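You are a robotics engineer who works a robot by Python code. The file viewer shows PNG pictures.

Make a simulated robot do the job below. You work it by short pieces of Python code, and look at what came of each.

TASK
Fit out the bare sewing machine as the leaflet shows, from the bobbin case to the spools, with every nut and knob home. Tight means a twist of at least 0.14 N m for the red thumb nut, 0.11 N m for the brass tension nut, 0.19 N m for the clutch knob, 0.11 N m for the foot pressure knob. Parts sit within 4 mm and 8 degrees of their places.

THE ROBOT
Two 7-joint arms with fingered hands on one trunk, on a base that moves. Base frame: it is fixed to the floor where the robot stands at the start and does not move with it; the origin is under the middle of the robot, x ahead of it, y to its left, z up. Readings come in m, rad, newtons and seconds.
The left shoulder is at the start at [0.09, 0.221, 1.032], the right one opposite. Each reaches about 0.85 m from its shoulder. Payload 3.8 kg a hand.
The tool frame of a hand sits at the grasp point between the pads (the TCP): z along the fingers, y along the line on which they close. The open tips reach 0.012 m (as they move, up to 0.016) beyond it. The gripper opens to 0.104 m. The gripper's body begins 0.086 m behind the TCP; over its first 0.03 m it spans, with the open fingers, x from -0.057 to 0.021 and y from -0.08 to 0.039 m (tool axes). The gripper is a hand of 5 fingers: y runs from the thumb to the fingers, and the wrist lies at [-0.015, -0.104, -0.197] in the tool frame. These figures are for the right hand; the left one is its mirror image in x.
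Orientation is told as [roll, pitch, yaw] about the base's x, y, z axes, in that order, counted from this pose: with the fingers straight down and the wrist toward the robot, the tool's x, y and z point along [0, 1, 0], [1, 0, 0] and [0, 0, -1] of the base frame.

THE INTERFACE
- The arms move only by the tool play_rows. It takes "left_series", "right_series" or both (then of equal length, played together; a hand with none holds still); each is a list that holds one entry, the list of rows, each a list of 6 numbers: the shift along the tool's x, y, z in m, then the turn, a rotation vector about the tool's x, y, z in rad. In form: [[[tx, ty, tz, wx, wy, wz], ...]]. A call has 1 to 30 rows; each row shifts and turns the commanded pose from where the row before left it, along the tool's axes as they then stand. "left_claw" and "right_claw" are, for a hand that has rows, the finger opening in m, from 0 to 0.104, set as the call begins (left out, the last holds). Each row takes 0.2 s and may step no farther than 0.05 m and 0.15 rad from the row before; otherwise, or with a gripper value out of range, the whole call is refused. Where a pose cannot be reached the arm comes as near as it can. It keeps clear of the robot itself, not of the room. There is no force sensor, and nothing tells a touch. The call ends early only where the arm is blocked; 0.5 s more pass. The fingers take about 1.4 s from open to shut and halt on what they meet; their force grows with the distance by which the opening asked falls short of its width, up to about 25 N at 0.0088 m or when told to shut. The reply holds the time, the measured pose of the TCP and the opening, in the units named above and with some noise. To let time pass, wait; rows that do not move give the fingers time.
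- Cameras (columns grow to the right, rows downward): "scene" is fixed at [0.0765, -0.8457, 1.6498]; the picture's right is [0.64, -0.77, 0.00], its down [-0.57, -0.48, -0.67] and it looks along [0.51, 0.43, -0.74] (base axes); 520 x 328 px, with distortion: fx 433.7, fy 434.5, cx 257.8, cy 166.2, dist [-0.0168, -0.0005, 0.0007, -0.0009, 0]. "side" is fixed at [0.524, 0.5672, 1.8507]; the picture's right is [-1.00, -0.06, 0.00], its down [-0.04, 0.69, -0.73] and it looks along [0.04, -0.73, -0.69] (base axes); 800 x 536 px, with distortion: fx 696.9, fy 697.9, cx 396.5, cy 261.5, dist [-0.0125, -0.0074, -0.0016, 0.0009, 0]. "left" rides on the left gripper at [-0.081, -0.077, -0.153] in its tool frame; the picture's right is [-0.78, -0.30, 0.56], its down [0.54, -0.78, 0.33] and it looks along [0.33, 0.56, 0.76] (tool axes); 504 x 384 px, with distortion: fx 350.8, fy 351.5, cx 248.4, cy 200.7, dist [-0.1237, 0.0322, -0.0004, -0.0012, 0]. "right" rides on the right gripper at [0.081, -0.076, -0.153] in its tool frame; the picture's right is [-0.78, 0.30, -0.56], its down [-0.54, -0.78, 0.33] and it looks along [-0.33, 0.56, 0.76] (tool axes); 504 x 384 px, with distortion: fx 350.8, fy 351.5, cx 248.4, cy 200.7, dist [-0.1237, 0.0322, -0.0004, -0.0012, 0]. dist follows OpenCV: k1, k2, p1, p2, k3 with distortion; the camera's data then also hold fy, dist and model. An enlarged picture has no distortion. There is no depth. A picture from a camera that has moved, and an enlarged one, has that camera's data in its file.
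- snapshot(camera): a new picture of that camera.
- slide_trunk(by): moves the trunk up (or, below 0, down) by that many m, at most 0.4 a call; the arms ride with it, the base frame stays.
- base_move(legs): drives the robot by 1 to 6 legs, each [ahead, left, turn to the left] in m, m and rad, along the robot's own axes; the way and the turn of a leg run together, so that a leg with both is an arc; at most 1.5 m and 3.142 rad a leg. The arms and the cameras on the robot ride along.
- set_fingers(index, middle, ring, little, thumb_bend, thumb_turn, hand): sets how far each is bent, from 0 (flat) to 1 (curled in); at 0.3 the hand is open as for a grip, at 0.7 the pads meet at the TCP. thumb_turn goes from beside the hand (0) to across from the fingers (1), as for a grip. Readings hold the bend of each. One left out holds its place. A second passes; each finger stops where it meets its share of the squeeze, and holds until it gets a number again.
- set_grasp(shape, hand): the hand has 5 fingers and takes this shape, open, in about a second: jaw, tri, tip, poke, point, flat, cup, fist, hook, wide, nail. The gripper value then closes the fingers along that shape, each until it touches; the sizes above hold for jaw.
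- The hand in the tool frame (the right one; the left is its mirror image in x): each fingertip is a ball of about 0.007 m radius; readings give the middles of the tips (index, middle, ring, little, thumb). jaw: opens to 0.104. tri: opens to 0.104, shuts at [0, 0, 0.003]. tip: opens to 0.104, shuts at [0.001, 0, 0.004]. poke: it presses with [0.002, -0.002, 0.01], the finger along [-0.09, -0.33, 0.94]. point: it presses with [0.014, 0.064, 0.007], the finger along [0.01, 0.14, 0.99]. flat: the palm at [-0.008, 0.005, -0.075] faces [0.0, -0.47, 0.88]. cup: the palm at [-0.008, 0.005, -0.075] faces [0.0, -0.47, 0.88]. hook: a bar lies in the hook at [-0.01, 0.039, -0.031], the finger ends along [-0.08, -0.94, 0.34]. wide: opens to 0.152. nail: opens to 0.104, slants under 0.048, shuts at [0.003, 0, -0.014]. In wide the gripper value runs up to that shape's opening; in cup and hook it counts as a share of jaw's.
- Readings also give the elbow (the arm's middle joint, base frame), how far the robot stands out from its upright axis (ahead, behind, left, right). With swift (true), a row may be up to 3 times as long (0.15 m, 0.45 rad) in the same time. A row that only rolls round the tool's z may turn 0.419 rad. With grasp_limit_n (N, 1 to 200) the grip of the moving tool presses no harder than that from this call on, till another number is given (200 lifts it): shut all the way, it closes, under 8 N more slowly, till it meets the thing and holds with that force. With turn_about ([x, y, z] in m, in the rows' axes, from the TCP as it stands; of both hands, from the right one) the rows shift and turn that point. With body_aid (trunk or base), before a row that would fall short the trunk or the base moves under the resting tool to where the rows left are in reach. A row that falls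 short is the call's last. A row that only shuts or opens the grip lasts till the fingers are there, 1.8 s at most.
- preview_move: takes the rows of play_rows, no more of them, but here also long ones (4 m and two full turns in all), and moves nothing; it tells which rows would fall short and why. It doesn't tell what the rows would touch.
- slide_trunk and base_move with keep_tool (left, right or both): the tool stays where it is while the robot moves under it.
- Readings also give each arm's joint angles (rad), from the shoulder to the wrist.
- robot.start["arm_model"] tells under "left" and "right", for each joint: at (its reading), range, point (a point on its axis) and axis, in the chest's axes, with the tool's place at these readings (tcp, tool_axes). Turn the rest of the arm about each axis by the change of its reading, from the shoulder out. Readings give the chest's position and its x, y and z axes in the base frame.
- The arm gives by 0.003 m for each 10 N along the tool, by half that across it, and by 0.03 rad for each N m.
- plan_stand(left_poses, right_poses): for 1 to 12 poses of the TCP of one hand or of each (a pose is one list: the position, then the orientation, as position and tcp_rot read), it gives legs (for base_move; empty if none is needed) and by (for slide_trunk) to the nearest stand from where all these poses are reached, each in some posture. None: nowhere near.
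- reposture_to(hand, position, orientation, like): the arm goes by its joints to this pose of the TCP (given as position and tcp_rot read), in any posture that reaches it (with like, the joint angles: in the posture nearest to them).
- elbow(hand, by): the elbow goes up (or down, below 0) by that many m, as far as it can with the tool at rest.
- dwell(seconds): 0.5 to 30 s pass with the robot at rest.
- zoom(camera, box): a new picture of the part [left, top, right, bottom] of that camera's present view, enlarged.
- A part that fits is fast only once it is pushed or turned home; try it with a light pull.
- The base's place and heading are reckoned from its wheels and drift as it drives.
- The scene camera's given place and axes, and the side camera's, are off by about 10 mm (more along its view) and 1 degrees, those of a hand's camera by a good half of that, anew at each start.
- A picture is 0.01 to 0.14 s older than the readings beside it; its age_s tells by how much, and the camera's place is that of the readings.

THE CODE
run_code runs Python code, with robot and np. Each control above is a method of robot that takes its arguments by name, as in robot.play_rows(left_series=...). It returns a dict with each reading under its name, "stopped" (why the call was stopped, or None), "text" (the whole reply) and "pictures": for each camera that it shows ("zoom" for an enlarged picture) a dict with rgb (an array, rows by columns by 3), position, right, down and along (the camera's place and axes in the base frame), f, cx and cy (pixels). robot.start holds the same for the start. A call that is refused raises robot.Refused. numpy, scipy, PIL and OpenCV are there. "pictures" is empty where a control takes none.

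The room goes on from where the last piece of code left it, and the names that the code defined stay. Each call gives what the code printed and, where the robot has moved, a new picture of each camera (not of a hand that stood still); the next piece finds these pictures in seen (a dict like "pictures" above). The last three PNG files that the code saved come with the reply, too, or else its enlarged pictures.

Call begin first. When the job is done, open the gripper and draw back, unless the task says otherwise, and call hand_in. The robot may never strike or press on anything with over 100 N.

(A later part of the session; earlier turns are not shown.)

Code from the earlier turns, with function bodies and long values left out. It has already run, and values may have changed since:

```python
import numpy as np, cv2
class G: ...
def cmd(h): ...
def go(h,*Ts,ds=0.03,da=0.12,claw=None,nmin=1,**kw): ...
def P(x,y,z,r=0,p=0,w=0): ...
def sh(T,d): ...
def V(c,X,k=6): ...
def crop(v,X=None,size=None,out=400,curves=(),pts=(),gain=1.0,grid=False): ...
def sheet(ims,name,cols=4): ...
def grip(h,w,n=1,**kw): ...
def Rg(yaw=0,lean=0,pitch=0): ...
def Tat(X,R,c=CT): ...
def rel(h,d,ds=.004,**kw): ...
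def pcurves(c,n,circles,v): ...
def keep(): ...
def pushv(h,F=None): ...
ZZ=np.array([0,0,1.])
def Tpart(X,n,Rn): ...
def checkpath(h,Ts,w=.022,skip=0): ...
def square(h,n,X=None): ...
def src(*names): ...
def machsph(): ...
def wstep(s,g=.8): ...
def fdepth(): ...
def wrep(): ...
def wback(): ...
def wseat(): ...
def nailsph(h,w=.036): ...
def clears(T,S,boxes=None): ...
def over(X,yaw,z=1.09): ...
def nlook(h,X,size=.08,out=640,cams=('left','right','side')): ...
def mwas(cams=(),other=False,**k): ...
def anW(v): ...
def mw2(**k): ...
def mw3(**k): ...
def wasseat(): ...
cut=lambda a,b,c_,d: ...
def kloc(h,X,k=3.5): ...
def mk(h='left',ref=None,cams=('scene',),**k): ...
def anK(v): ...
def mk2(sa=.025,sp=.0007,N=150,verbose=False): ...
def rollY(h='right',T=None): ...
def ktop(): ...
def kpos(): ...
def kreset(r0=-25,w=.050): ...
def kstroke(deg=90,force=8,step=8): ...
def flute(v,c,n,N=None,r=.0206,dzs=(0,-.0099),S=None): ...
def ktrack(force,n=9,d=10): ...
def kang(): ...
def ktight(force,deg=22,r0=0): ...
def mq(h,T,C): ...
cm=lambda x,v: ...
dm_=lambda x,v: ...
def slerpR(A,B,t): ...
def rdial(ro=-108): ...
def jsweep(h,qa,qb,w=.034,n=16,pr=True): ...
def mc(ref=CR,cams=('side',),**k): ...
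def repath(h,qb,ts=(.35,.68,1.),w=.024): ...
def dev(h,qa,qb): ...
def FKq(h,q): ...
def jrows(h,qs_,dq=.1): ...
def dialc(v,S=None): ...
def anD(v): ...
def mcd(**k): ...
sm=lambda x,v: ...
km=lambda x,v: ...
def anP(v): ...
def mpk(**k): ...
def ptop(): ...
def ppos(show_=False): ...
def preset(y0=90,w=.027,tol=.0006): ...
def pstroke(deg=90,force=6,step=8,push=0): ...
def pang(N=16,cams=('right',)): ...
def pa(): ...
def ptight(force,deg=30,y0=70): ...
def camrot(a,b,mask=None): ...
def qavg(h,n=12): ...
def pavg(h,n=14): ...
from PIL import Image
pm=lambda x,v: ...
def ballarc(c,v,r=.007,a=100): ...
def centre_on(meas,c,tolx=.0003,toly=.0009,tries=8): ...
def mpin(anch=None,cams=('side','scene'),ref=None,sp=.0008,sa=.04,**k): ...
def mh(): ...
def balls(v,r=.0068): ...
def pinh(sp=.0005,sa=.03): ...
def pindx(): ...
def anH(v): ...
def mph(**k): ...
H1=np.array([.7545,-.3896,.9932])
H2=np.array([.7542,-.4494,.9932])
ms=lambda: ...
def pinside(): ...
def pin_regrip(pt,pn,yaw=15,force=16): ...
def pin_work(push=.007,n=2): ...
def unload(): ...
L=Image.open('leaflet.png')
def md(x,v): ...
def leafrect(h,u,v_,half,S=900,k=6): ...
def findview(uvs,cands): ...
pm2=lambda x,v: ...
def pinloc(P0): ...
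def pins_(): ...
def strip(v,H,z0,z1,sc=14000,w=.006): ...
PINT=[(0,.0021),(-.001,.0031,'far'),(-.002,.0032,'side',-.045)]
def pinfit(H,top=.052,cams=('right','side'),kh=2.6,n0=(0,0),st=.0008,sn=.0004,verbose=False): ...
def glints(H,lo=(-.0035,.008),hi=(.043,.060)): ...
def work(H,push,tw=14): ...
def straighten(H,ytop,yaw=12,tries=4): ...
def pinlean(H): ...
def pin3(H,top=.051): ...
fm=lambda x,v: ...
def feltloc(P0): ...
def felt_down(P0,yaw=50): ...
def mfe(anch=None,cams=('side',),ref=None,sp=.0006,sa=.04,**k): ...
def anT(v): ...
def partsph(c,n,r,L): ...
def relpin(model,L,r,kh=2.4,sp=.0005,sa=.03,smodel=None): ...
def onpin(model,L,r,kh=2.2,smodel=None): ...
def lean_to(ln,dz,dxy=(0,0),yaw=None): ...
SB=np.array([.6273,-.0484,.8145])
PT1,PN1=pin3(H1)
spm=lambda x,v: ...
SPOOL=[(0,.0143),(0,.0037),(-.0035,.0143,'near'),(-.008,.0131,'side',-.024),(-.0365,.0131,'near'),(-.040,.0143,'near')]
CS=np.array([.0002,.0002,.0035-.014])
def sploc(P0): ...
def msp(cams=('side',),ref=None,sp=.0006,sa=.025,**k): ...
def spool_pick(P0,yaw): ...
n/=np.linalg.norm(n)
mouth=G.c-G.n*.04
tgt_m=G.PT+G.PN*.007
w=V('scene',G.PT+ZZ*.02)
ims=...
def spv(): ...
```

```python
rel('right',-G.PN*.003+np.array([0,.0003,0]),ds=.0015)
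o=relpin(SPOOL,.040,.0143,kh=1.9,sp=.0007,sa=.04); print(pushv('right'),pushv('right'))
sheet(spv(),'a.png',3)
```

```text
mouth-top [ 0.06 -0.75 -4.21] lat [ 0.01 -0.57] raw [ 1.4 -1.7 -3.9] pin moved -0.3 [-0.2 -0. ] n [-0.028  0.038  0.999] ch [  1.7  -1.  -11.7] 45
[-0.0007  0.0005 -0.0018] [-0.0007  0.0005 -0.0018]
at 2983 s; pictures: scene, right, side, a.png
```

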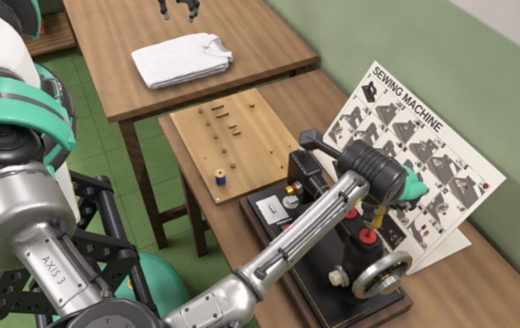

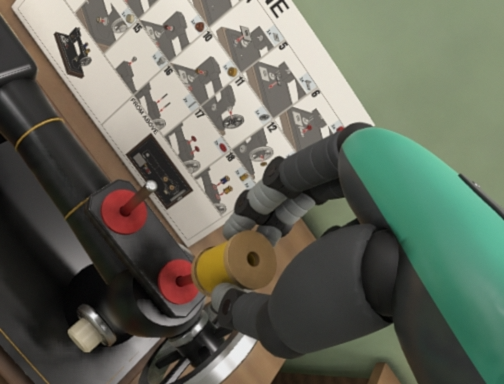

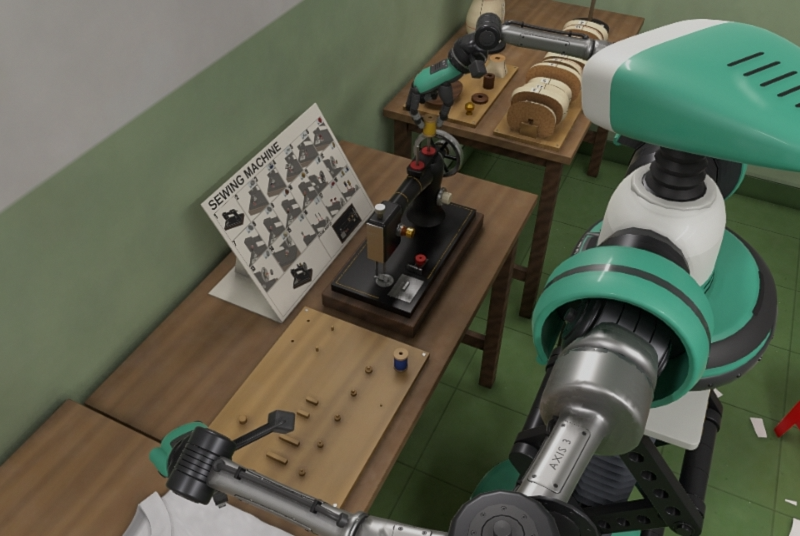

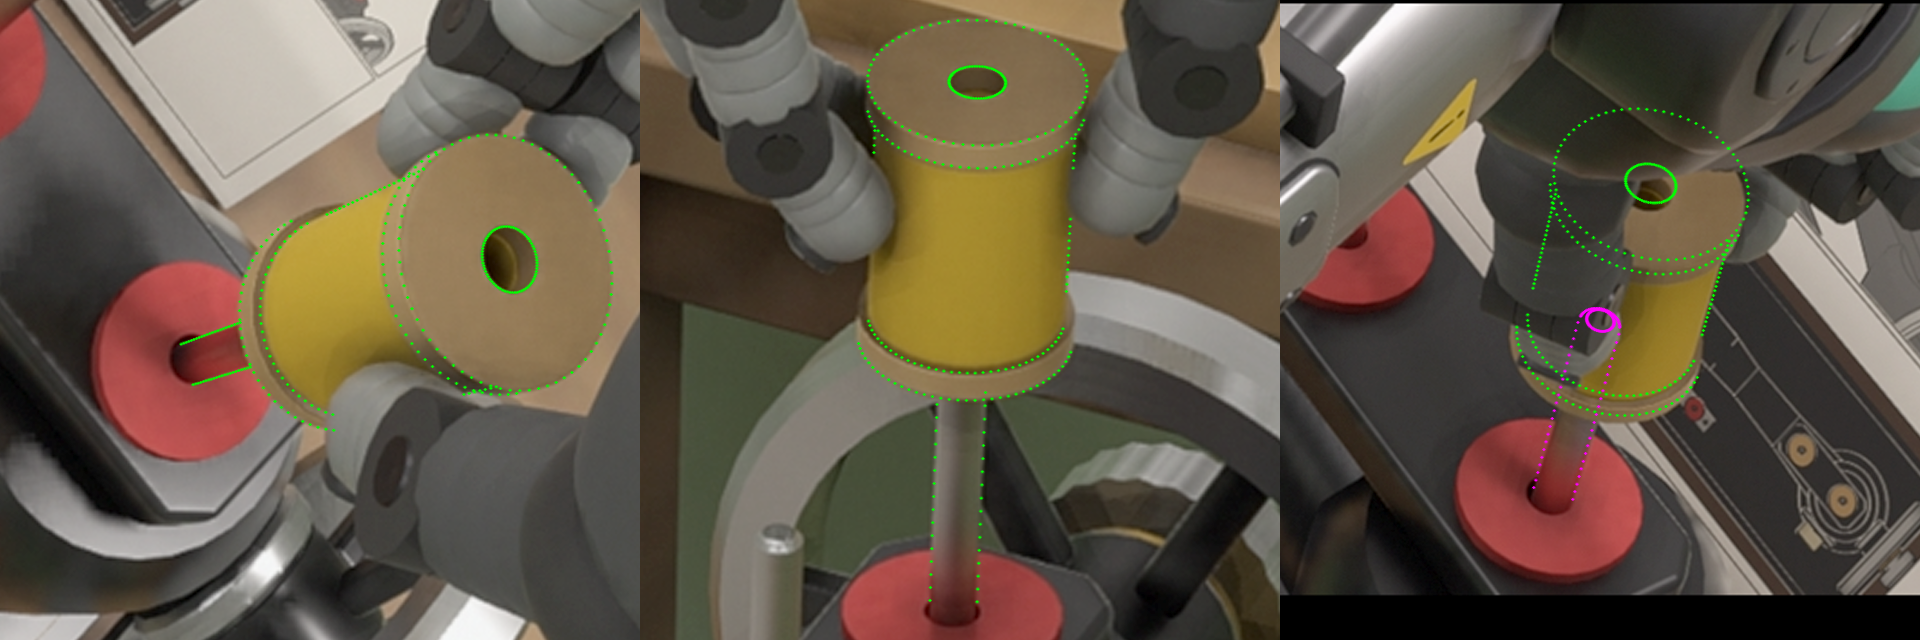

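```python
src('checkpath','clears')
print(list(G.box.keys()) if hasattr(G.box,'keys') else G.box)
Tend=sh(cmd('right'),-G.PN*.044)
print(checkpath('right',[Tend],.045))
for i in range(3):
    rel('right',-G.PN*.005+np.array([0,.0002,0]),ds=.0025)
    o=relpin(SPOOL,.040,.0143,kh=1.9,sp=.0007,sa=.04); p=pushv('right'); print(p)
    if p[2]<-.0032: break
sheet(spv(),'a.png',3)
```

```text
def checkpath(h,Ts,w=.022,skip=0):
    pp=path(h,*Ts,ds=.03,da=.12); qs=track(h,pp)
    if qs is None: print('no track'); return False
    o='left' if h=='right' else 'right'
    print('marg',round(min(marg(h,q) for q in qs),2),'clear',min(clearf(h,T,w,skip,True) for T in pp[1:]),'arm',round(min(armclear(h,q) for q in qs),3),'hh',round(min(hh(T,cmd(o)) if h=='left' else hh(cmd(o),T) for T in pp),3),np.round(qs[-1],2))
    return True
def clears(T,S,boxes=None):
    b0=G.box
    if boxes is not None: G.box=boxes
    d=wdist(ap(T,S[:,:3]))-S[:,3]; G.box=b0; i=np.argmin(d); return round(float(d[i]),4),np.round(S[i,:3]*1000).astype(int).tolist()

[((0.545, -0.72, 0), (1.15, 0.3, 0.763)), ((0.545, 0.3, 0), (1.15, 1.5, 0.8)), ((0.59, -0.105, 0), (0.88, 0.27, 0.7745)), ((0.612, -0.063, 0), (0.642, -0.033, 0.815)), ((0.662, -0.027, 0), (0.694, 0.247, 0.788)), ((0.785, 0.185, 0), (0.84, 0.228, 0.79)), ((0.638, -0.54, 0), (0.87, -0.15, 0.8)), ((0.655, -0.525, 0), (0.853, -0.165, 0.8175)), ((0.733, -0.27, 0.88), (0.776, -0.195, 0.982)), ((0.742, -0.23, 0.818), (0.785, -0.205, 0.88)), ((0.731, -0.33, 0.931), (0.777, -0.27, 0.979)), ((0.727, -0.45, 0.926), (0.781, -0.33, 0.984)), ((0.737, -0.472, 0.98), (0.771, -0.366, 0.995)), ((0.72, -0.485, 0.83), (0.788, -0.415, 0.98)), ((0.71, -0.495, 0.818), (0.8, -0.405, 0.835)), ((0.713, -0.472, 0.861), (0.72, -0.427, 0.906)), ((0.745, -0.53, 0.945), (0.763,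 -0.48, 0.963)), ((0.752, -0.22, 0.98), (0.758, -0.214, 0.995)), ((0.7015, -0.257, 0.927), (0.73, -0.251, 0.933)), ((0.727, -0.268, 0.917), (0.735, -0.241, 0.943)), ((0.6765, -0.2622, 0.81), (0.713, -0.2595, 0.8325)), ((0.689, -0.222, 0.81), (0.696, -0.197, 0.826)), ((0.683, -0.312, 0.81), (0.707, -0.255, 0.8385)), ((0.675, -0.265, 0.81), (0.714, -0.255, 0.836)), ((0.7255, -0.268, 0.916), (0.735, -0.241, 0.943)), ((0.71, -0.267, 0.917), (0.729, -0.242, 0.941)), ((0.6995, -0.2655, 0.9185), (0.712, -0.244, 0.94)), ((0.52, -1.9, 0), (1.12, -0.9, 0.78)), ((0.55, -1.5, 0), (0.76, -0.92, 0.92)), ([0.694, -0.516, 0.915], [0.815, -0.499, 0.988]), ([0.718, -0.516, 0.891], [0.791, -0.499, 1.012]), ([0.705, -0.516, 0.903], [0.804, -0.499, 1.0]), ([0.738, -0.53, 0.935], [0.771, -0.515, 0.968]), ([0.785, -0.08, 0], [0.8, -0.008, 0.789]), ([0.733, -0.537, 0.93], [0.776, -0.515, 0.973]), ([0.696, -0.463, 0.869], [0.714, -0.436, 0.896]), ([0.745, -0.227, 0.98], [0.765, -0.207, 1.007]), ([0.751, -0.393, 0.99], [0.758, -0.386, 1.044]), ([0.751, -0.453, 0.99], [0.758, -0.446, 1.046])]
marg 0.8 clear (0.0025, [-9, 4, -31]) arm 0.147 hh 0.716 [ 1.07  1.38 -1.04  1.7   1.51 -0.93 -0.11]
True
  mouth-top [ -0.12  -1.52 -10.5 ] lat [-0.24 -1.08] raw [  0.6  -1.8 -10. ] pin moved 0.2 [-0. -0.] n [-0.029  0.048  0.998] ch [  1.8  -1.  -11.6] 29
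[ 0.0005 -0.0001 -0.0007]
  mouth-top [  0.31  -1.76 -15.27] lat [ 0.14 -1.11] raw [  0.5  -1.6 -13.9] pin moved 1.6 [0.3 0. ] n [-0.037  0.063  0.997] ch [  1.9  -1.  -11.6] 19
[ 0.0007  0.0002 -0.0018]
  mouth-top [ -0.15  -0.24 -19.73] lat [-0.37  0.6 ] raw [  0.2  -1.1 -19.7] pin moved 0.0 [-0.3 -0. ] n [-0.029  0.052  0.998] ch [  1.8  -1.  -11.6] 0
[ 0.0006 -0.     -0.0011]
at 2985 s; pictures: scene, right, side, a.png
```

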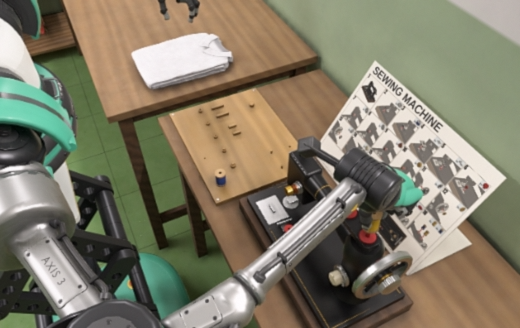

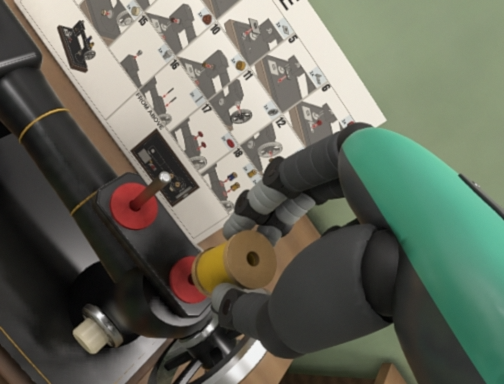

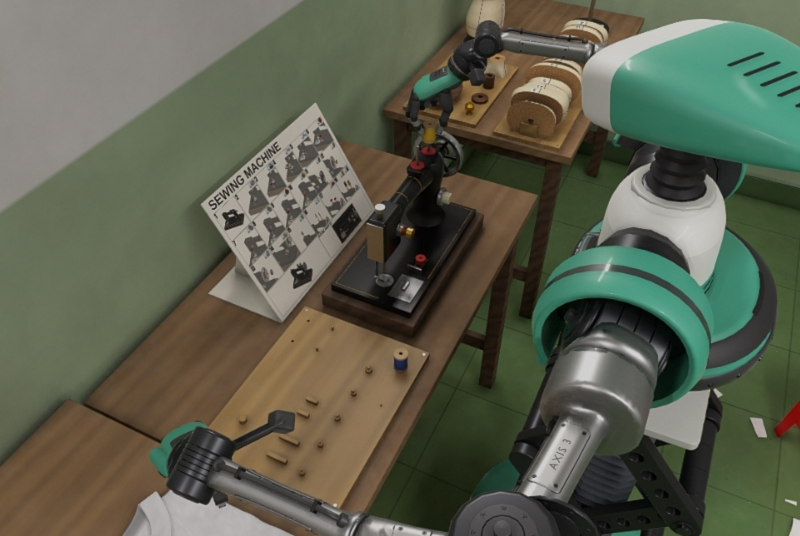

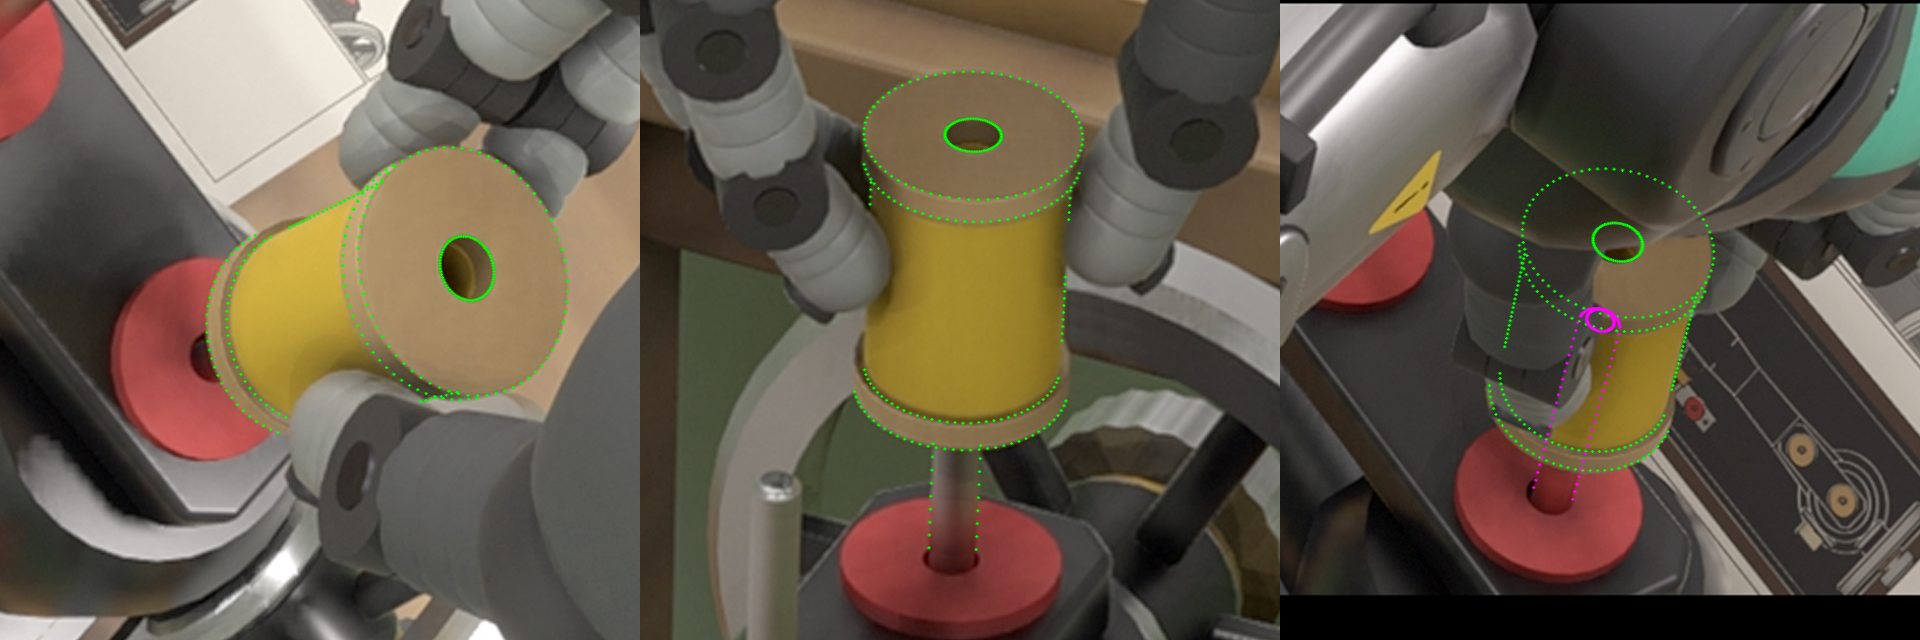

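```python
for i,d in enumerate((.008,.008,.008)):
    rel('right',-G.PN*d+np.array([.0003 if i==0 else 0,0,0]),ds=.003)
    o=relpin(SPOOL,.040,.0143,kh=1.9,sp=.0007,sa=.04); p=pushv('right'); print(p,'top',np.round((G.c-H2)*1000,1))
    if p[2]<-.0032: break
sheet(spv(),'a.png',3)
```

```text
mouth-top [ -1.65   0.47 -28.06] lat [-1.96  1.67] raw [  0.9  -1.1 -28.1] pin moved 0.0 [0.9 0. ] n [-0.027  0.049  0.998] ch [  2.   -1.  -11.5] 0
[-0.0003 -0.0004 -0.0007] top [-0.7  3.  63.1]
  mouth-top [ -0.43  -1.18 -36.44] lat [-0.83  0.37] raw [  0.4  -2.3 -36.4] pin moved 0.0 [0. 0.] n [-0.025  0.046  0.999] ch [  2.   -1.  -11.5] 0
[ 0.0001  0.0011 -0.0003] top [-1.1  1.8 54.7]
  mouth-top [ -0.07   0.83 -43.74] lat [-0.55  2.69] raw [  0.8  -1.6 -43.7] pin moved 0.0 [-0.7  0.1] n [-0.009  0.027  1.   ] ch [  1.8  -0.9 -11.6] 0
[-0.0001  0.0006 -0.0017] top [-0.1  1.7 47.4]
at 2988 s; pictures: scene, right, side, a.png
```

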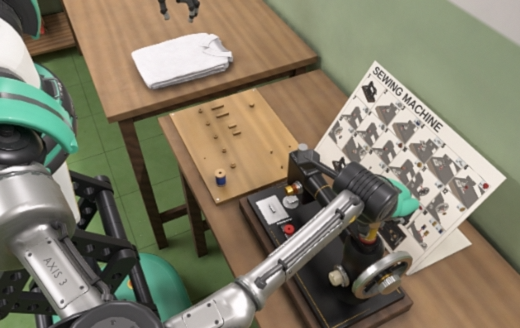

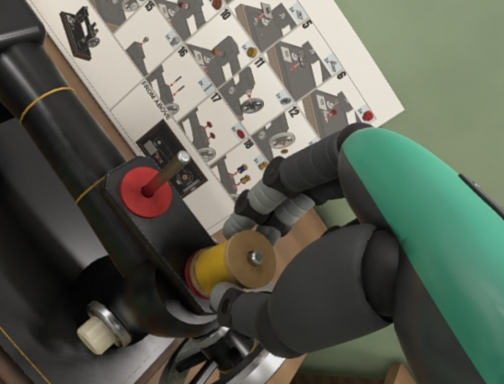

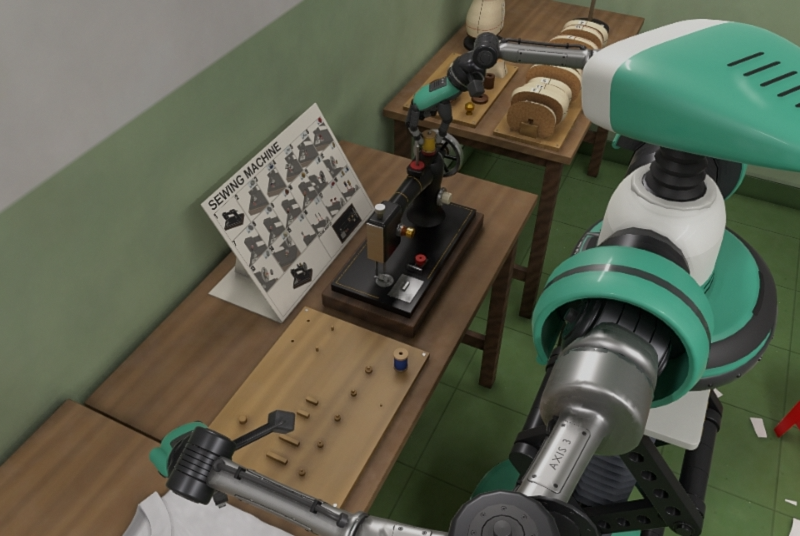

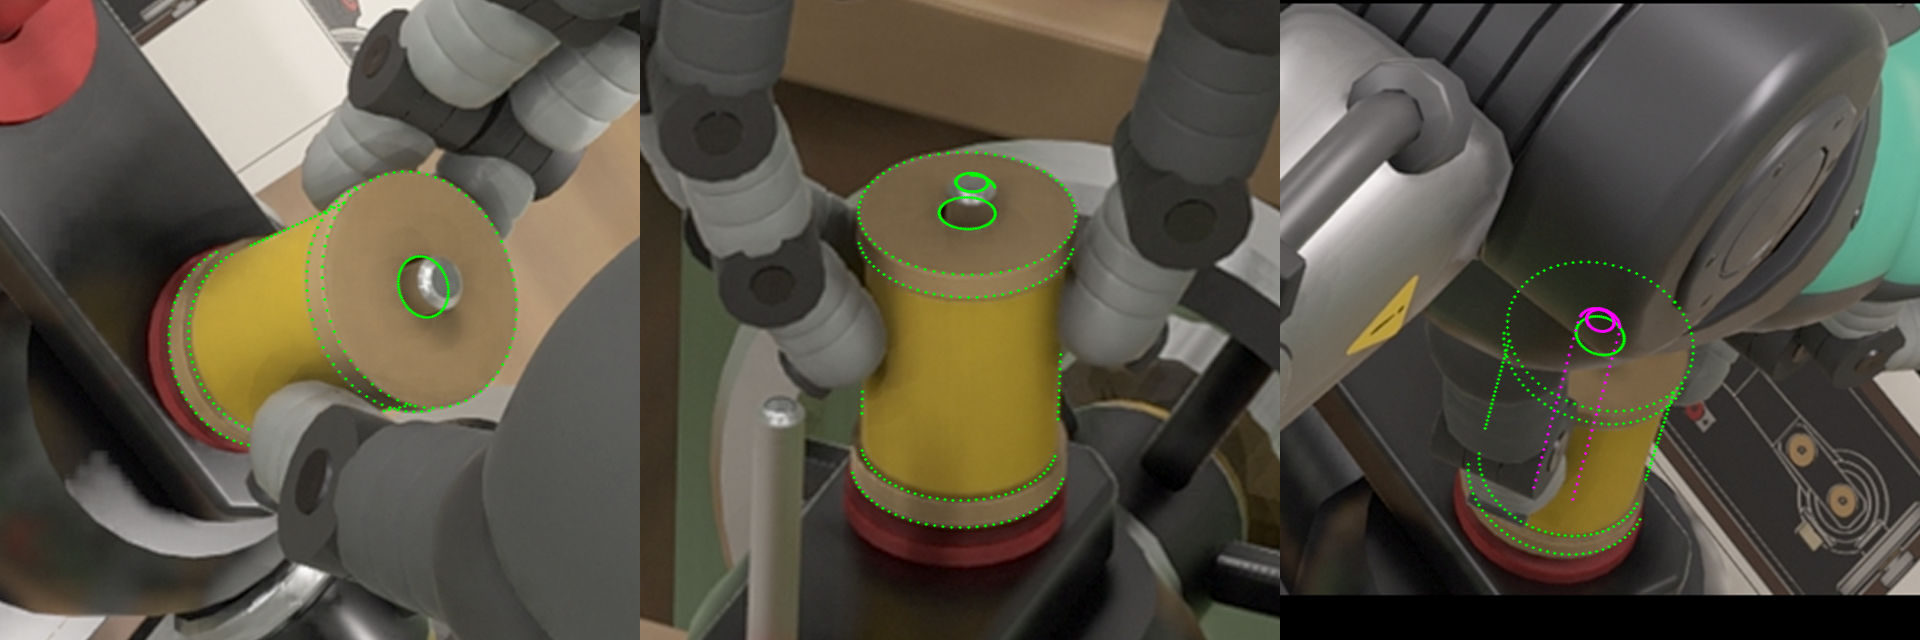

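```python
rel('right',-G.PN*.0044,ds=.0015)
o=relpin(SPOOL,.040,.0143,kh=1.9,sp=.0007,sa=.04); p=pushv('right'); print(p,'top',np.round((G.c-H2)*1000,1), G.r['right_grip_width'])
print(checkpath('right',[sh(cmd('right'),[0,0,.07])],.044))
sheet(spv(),'a.png',3)
```

```text
mouth-top [  0.62  -0.12 -47.64] lat [0.1  1.91] raw [  1.4  -1.4 -47.5] pin moved -0.2 [-0.7  0.2] n [-0.008  0.018  1.   ] ch [  1.6  -0.9 -11.8] 8
[-0.0006 -0.0001 -0.0018] top [ 0.5  1.5 43.6] 0.0202
marg 0.8 clear (0.0242, [0, -29, 4]) arm 0.168 hh 0.716 [ 1.17  1.37 -0.96  1.7   1.54 -1.12 -0.1 ]
True
at 2989 s; pictures: scene, right, side, a.png
```

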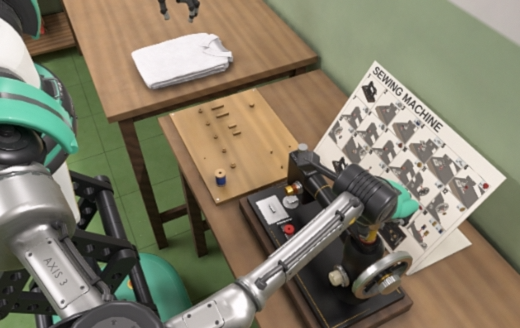

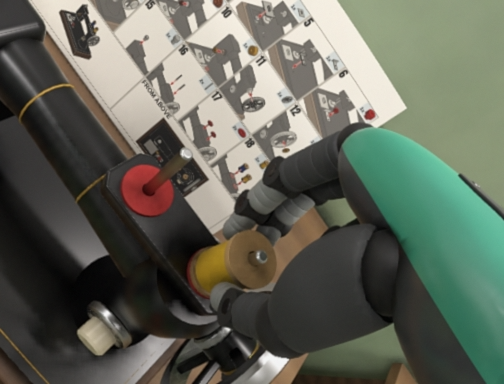

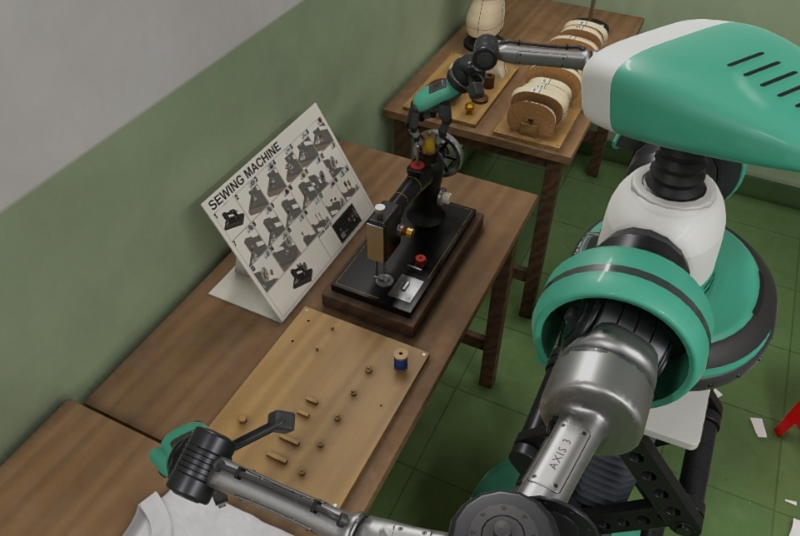

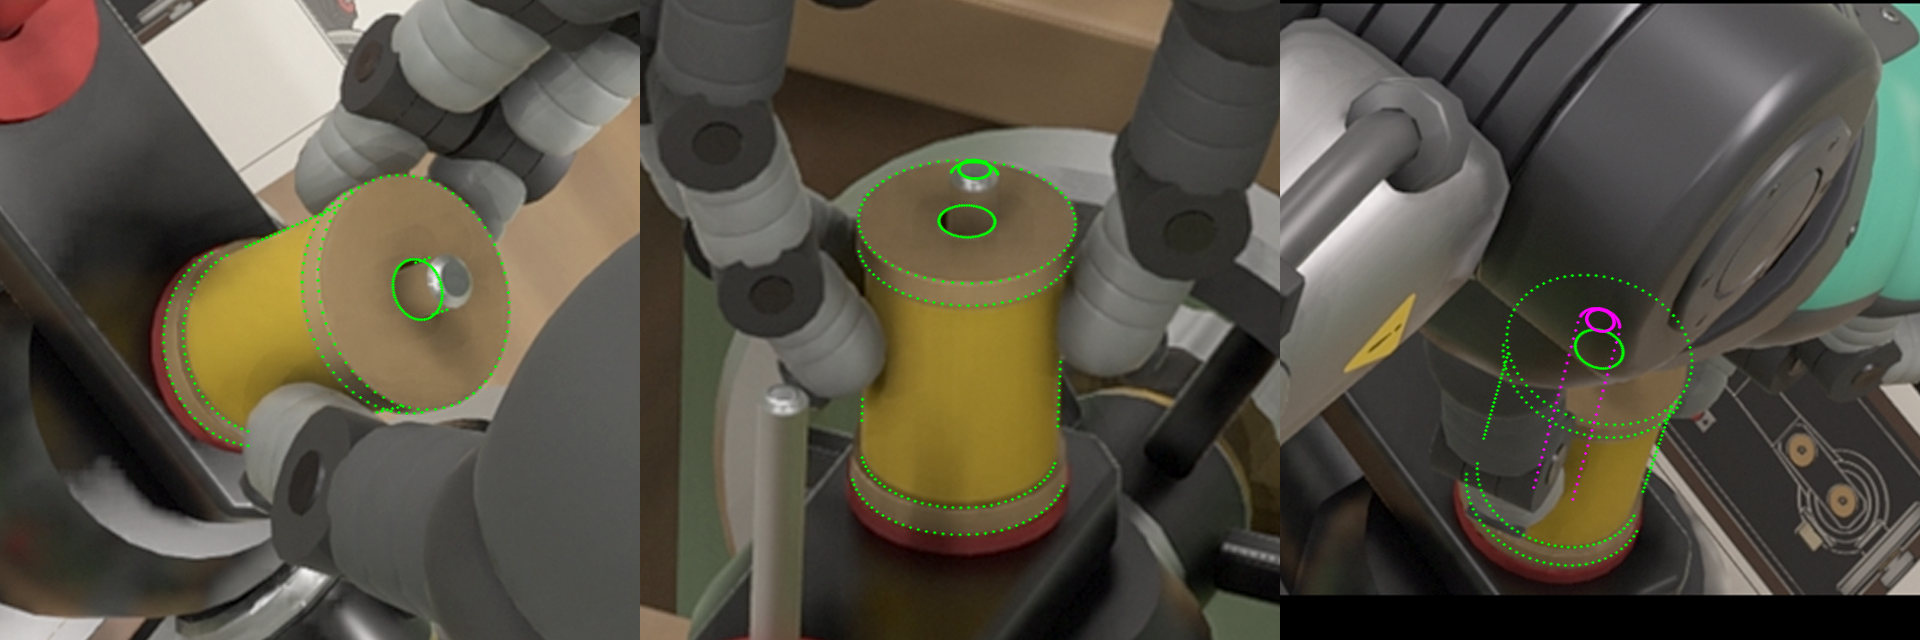

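```python
grip('right',.044,grasp_limit_n=6); print(G.r['right_grip_width'])
rel('right',[0,0,.03],ds=.006); rel('right',[0,0,.05],ds=.012)
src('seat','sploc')
w=V('side',H2+ZZ*.03); w2=V('scene',H2+ZZ*.03); v=V('right',H2+ZZ*.03,2.5)
c=H2+ZZ*.043
sheet([crop(x,H2+ZZ*.025,.1,640,[np.repeat(np.vstack(pcurves(c,ZZ,SPOOL,x)),2,0)],gain=1.3) for x in (v,w,w2)],'a.png',3)
```

```text
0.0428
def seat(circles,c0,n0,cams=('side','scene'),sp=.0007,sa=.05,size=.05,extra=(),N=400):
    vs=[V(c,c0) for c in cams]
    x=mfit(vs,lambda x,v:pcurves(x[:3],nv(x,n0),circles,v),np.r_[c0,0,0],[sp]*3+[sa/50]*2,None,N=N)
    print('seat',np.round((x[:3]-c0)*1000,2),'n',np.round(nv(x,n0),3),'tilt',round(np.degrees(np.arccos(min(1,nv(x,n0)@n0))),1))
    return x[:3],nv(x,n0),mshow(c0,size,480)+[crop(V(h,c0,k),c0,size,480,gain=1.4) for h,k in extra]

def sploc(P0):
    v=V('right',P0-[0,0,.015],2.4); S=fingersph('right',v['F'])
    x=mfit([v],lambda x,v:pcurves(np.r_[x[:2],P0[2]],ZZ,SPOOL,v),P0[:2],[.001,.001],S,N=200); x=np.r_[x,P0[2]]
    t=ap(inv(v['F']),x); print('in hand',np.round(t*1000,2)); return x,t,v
at 2994 s; pictures: scene, right, side, a.png
```

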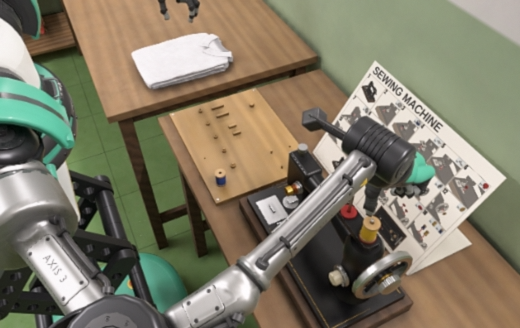

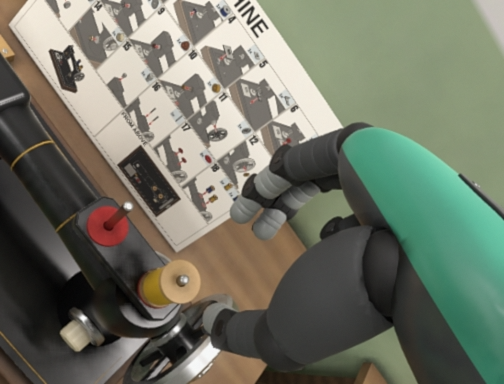

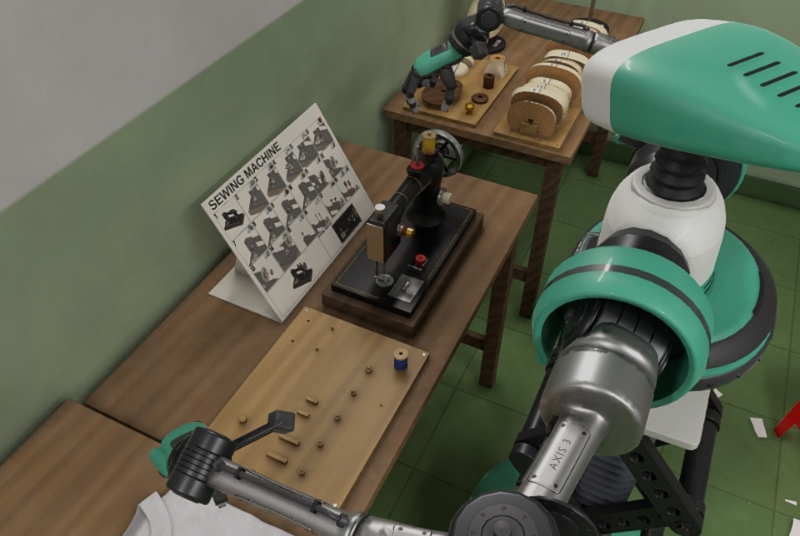

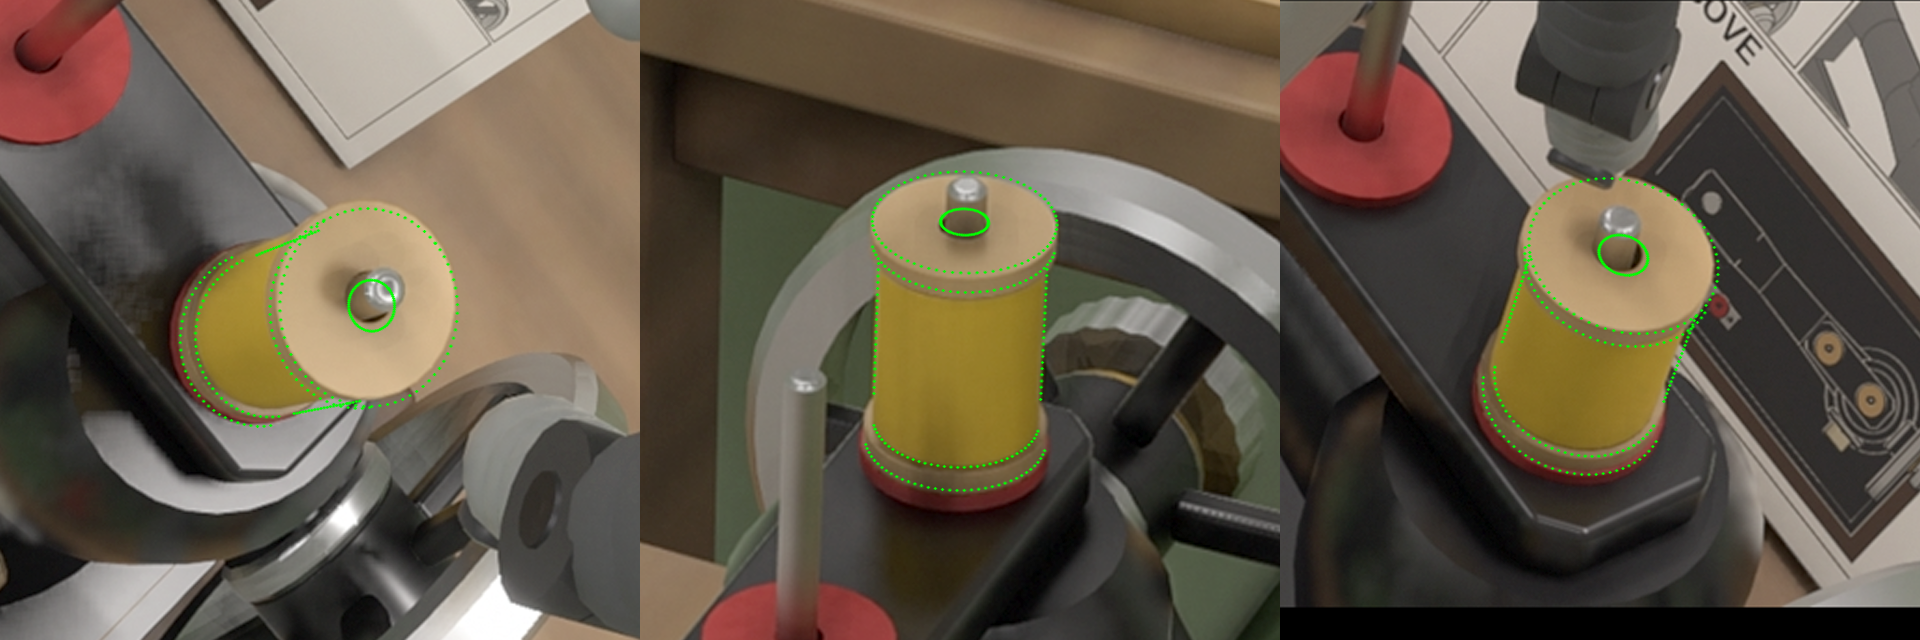

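```python
G.box.append(([.739,-.4645,.99],[.7695,-.434,1.037]))
G.box=[b for b in G.box if not (abs(b[0][0]-.612)<1e-6 and abs(b[0][1]+.063)<1e-6)]
keep()
TB=sh(Tat(SB,Rg(60),CS),[0,0,.045])
Ts=[sh(cmd('right'),[0,0,.02]),P(.68,-.25,1.125,0,0,45),P(.67,-.02,1.06,0,0,60),sh(TB,[0,0,.1]),TB]
print(np.round(cmd('right')[:3,3],3)); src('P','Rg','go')
print(checkpath('right',Ts,.044))
```

```text
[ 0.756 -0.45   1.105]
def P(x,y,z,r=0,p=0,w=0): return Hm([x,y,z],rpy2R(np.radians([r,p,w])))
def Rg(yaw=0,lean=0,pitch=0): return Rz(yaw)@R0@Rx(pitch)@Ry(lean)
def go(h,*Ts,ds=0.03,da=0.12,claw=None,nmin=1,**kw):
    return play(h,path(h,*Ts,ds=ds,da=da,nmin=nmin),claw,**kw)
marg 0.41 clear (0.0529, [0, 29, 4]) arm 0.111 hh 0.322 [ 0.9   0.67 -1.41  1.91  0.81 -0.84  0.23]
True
at 2994 s; pictures: none, as the robot has not moved
```

```python
go('right',*Ts,ds=.025,da=.1,claw=.05)
x,t,v=sploc(SB); print(np.round(x,4),np.round((x-SB)*1000,1))
w=V('side',SB); w2=V('scene',SB)
sheet([crop(q,SB-ZZ*.02,.1,640,[np.repeat(np.vstack(pcurves(x,ZZ,SPOOL,q)),2,0)],gain=1.3) for q in (v,w,w2)],'a.png',3)
```

```text
in hand [-1.67 -0.89 34.39]
[ 0.6272 -0.0486  0.8145] [-0.1 -0.2  0. ]
at 3000 s; pictures: scene, right, side, a.png
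```

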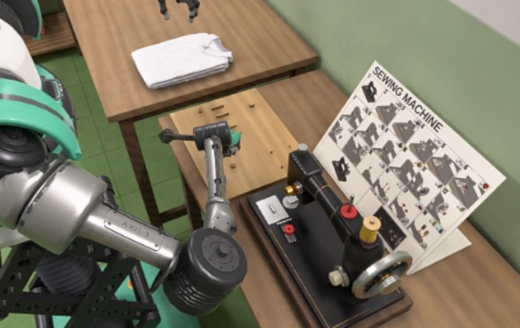

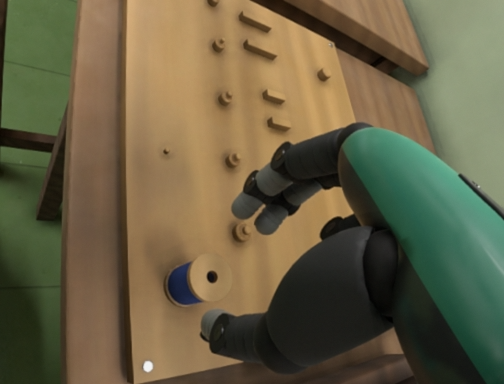

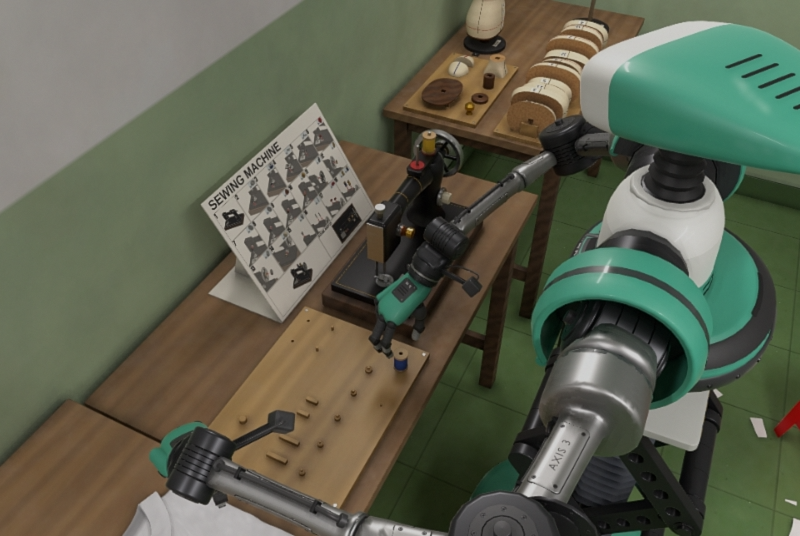

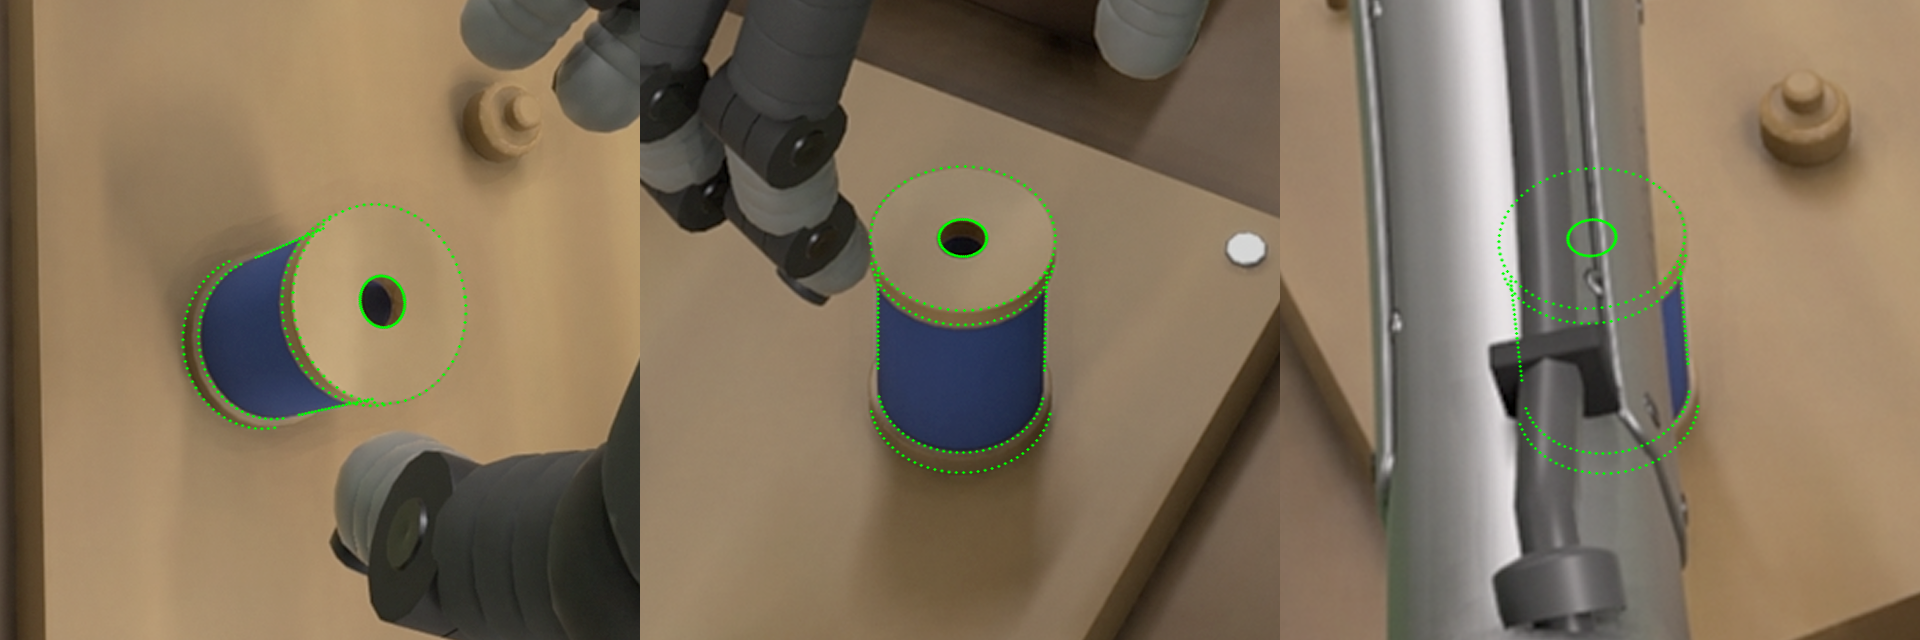

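```python
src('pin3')
print('old',np.round((PT1-H1)*1000,1),np.round(PN1,3))
r=pin3(H1); print(r if not isinstance(r,tuple) else [np.round(a,4) for a in r if isinstance(a,np.ndarray) and a.ndim==1])
ok=spool_pick(SB,60); print(ok)
if ok:
    rel('right',[0,0,.02],ds=.005); ims=msp(); print(type(ims))
```

```text
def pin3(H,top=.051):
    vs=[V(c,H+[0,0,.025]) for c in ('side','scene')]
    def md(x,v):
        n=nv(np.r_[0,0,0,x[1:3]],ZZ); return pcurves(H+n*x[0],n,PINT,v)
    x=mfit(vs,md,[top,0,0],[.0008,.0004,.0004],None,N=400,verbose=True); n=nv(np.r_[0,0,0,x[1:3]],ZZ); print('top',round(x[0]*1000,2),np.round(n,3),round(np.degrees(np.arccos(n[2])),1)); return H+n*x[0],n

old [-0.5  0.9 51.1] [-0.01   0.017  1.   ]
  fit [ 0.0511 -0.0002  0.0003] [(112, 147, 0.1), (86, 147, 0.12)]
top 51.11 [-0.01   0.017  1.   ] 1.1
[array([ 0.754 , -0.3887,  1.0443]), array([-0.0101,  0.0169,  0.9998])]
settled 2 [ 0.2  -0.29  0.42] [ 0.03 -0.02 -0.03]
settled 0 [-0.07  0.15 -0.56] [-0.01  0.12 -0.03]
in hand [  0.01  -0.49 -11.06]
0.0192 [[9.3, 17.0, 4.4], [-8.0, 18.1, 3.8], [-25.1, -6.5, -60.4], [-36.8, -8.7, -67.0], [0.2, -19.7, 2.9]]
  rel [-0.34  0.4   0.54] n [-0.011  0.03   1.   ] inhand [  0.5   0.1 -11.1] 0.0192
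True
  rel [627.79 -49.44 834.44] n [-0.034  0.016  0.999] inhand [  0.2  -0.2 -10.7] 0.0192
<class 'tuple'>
at 3007 s; pictures: scene, right, side, 7568_zoom.png, 7572_zoom.png, 7573_zoom.png
```

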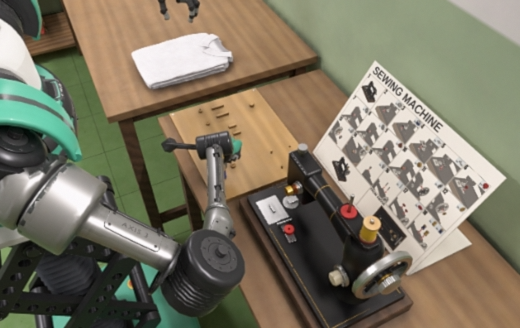

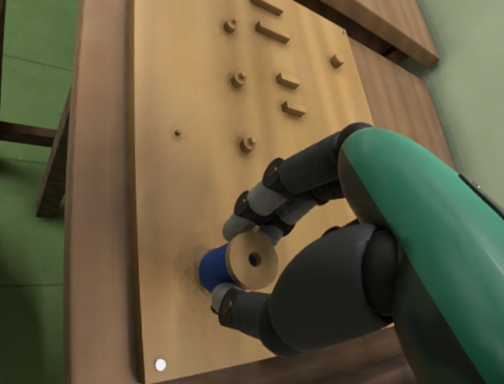

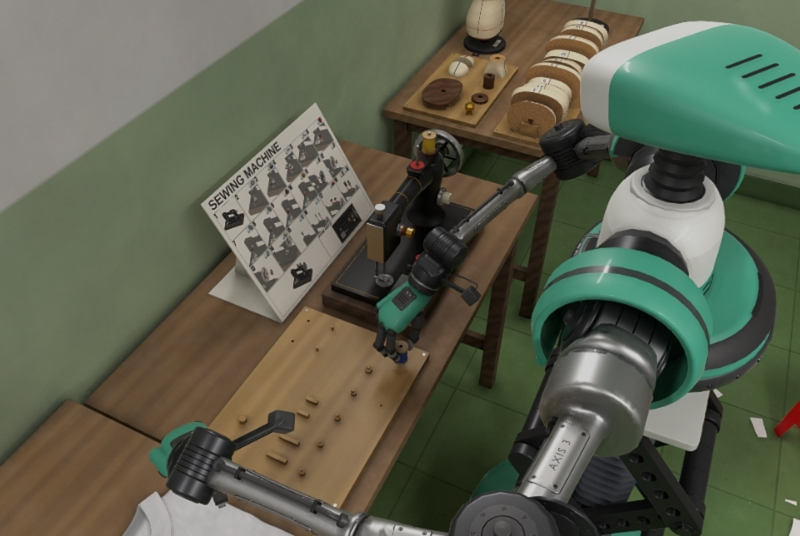

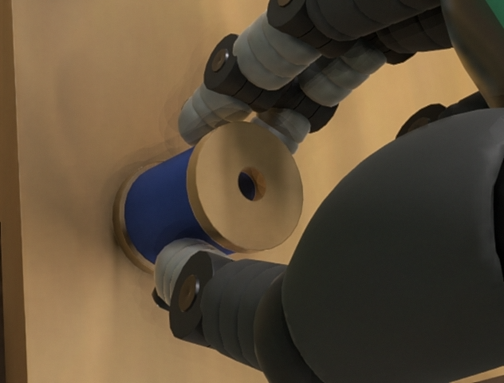

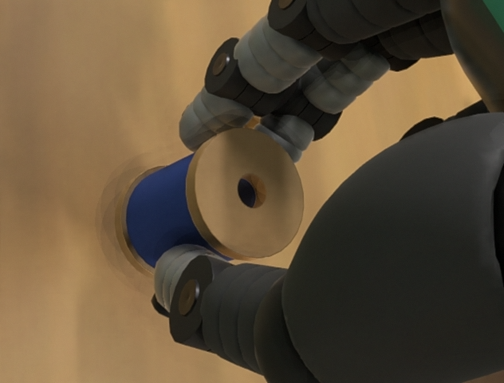

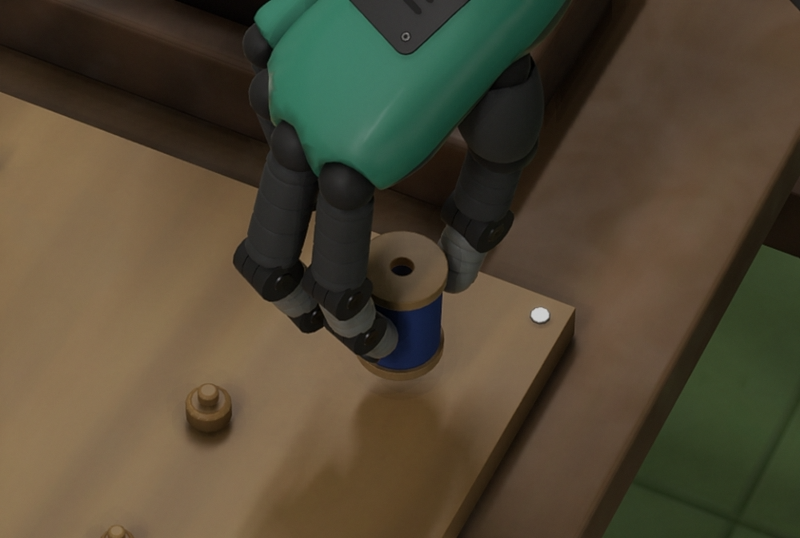

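```python
G.H=H1; G.PT=PT1; G.PN=PN1
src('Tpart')
Tg=Tpart(PT1+PN1*.062,PN1,Rg(22))
Tend=Tpart(H1+PN1*.043,PN1,Rg(22))
Ts=[sh(cmd('right'),[0,0,.10]),P(.67,-.02,1.06,0,0,60),P(.68,-.25,1.125,0,0,40),sh(Tg,[0,0,.03]),Tg]
print(checkpath('right',Ts,.02)); 
b=[b for b in G.box if not (abs(b[0][1]+.393)<1e-6)]
b0=G.box; G.box=b; print(checkpath('right',Ts+[Tend],.045)); G.box=b0
go('right',*Ts,ds=.018,da=.08)
o=relpin(SPOOL,.040,.0143,kh=1.9,sp=.0007,sa=.04); print(pushv('right'),G.r['right_grip_width'])
sheet(spv(),'a.png',3)
```

```text
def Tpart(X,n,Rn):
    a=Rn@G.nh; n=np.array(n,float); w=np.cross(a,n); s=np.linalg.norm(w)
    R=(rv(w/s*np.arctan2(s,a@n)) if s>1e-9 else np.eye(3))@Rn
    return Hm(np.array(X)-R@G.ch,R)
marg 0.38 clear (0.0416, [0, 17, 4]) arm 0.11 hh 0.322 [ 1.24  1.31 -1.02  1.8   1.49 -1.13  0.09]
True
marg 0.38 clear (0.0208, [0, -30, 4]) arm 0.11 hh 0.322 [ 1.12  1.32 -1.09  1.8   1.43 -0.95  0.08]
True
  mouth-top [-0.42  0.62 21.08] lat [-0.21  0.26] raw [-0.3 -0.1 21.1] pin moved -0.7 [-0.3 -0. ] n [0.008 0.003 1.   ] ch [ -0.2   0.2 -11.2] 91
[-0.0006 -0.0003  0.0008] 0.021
at 3017 s; pictures: scene, right, side, a.png
```

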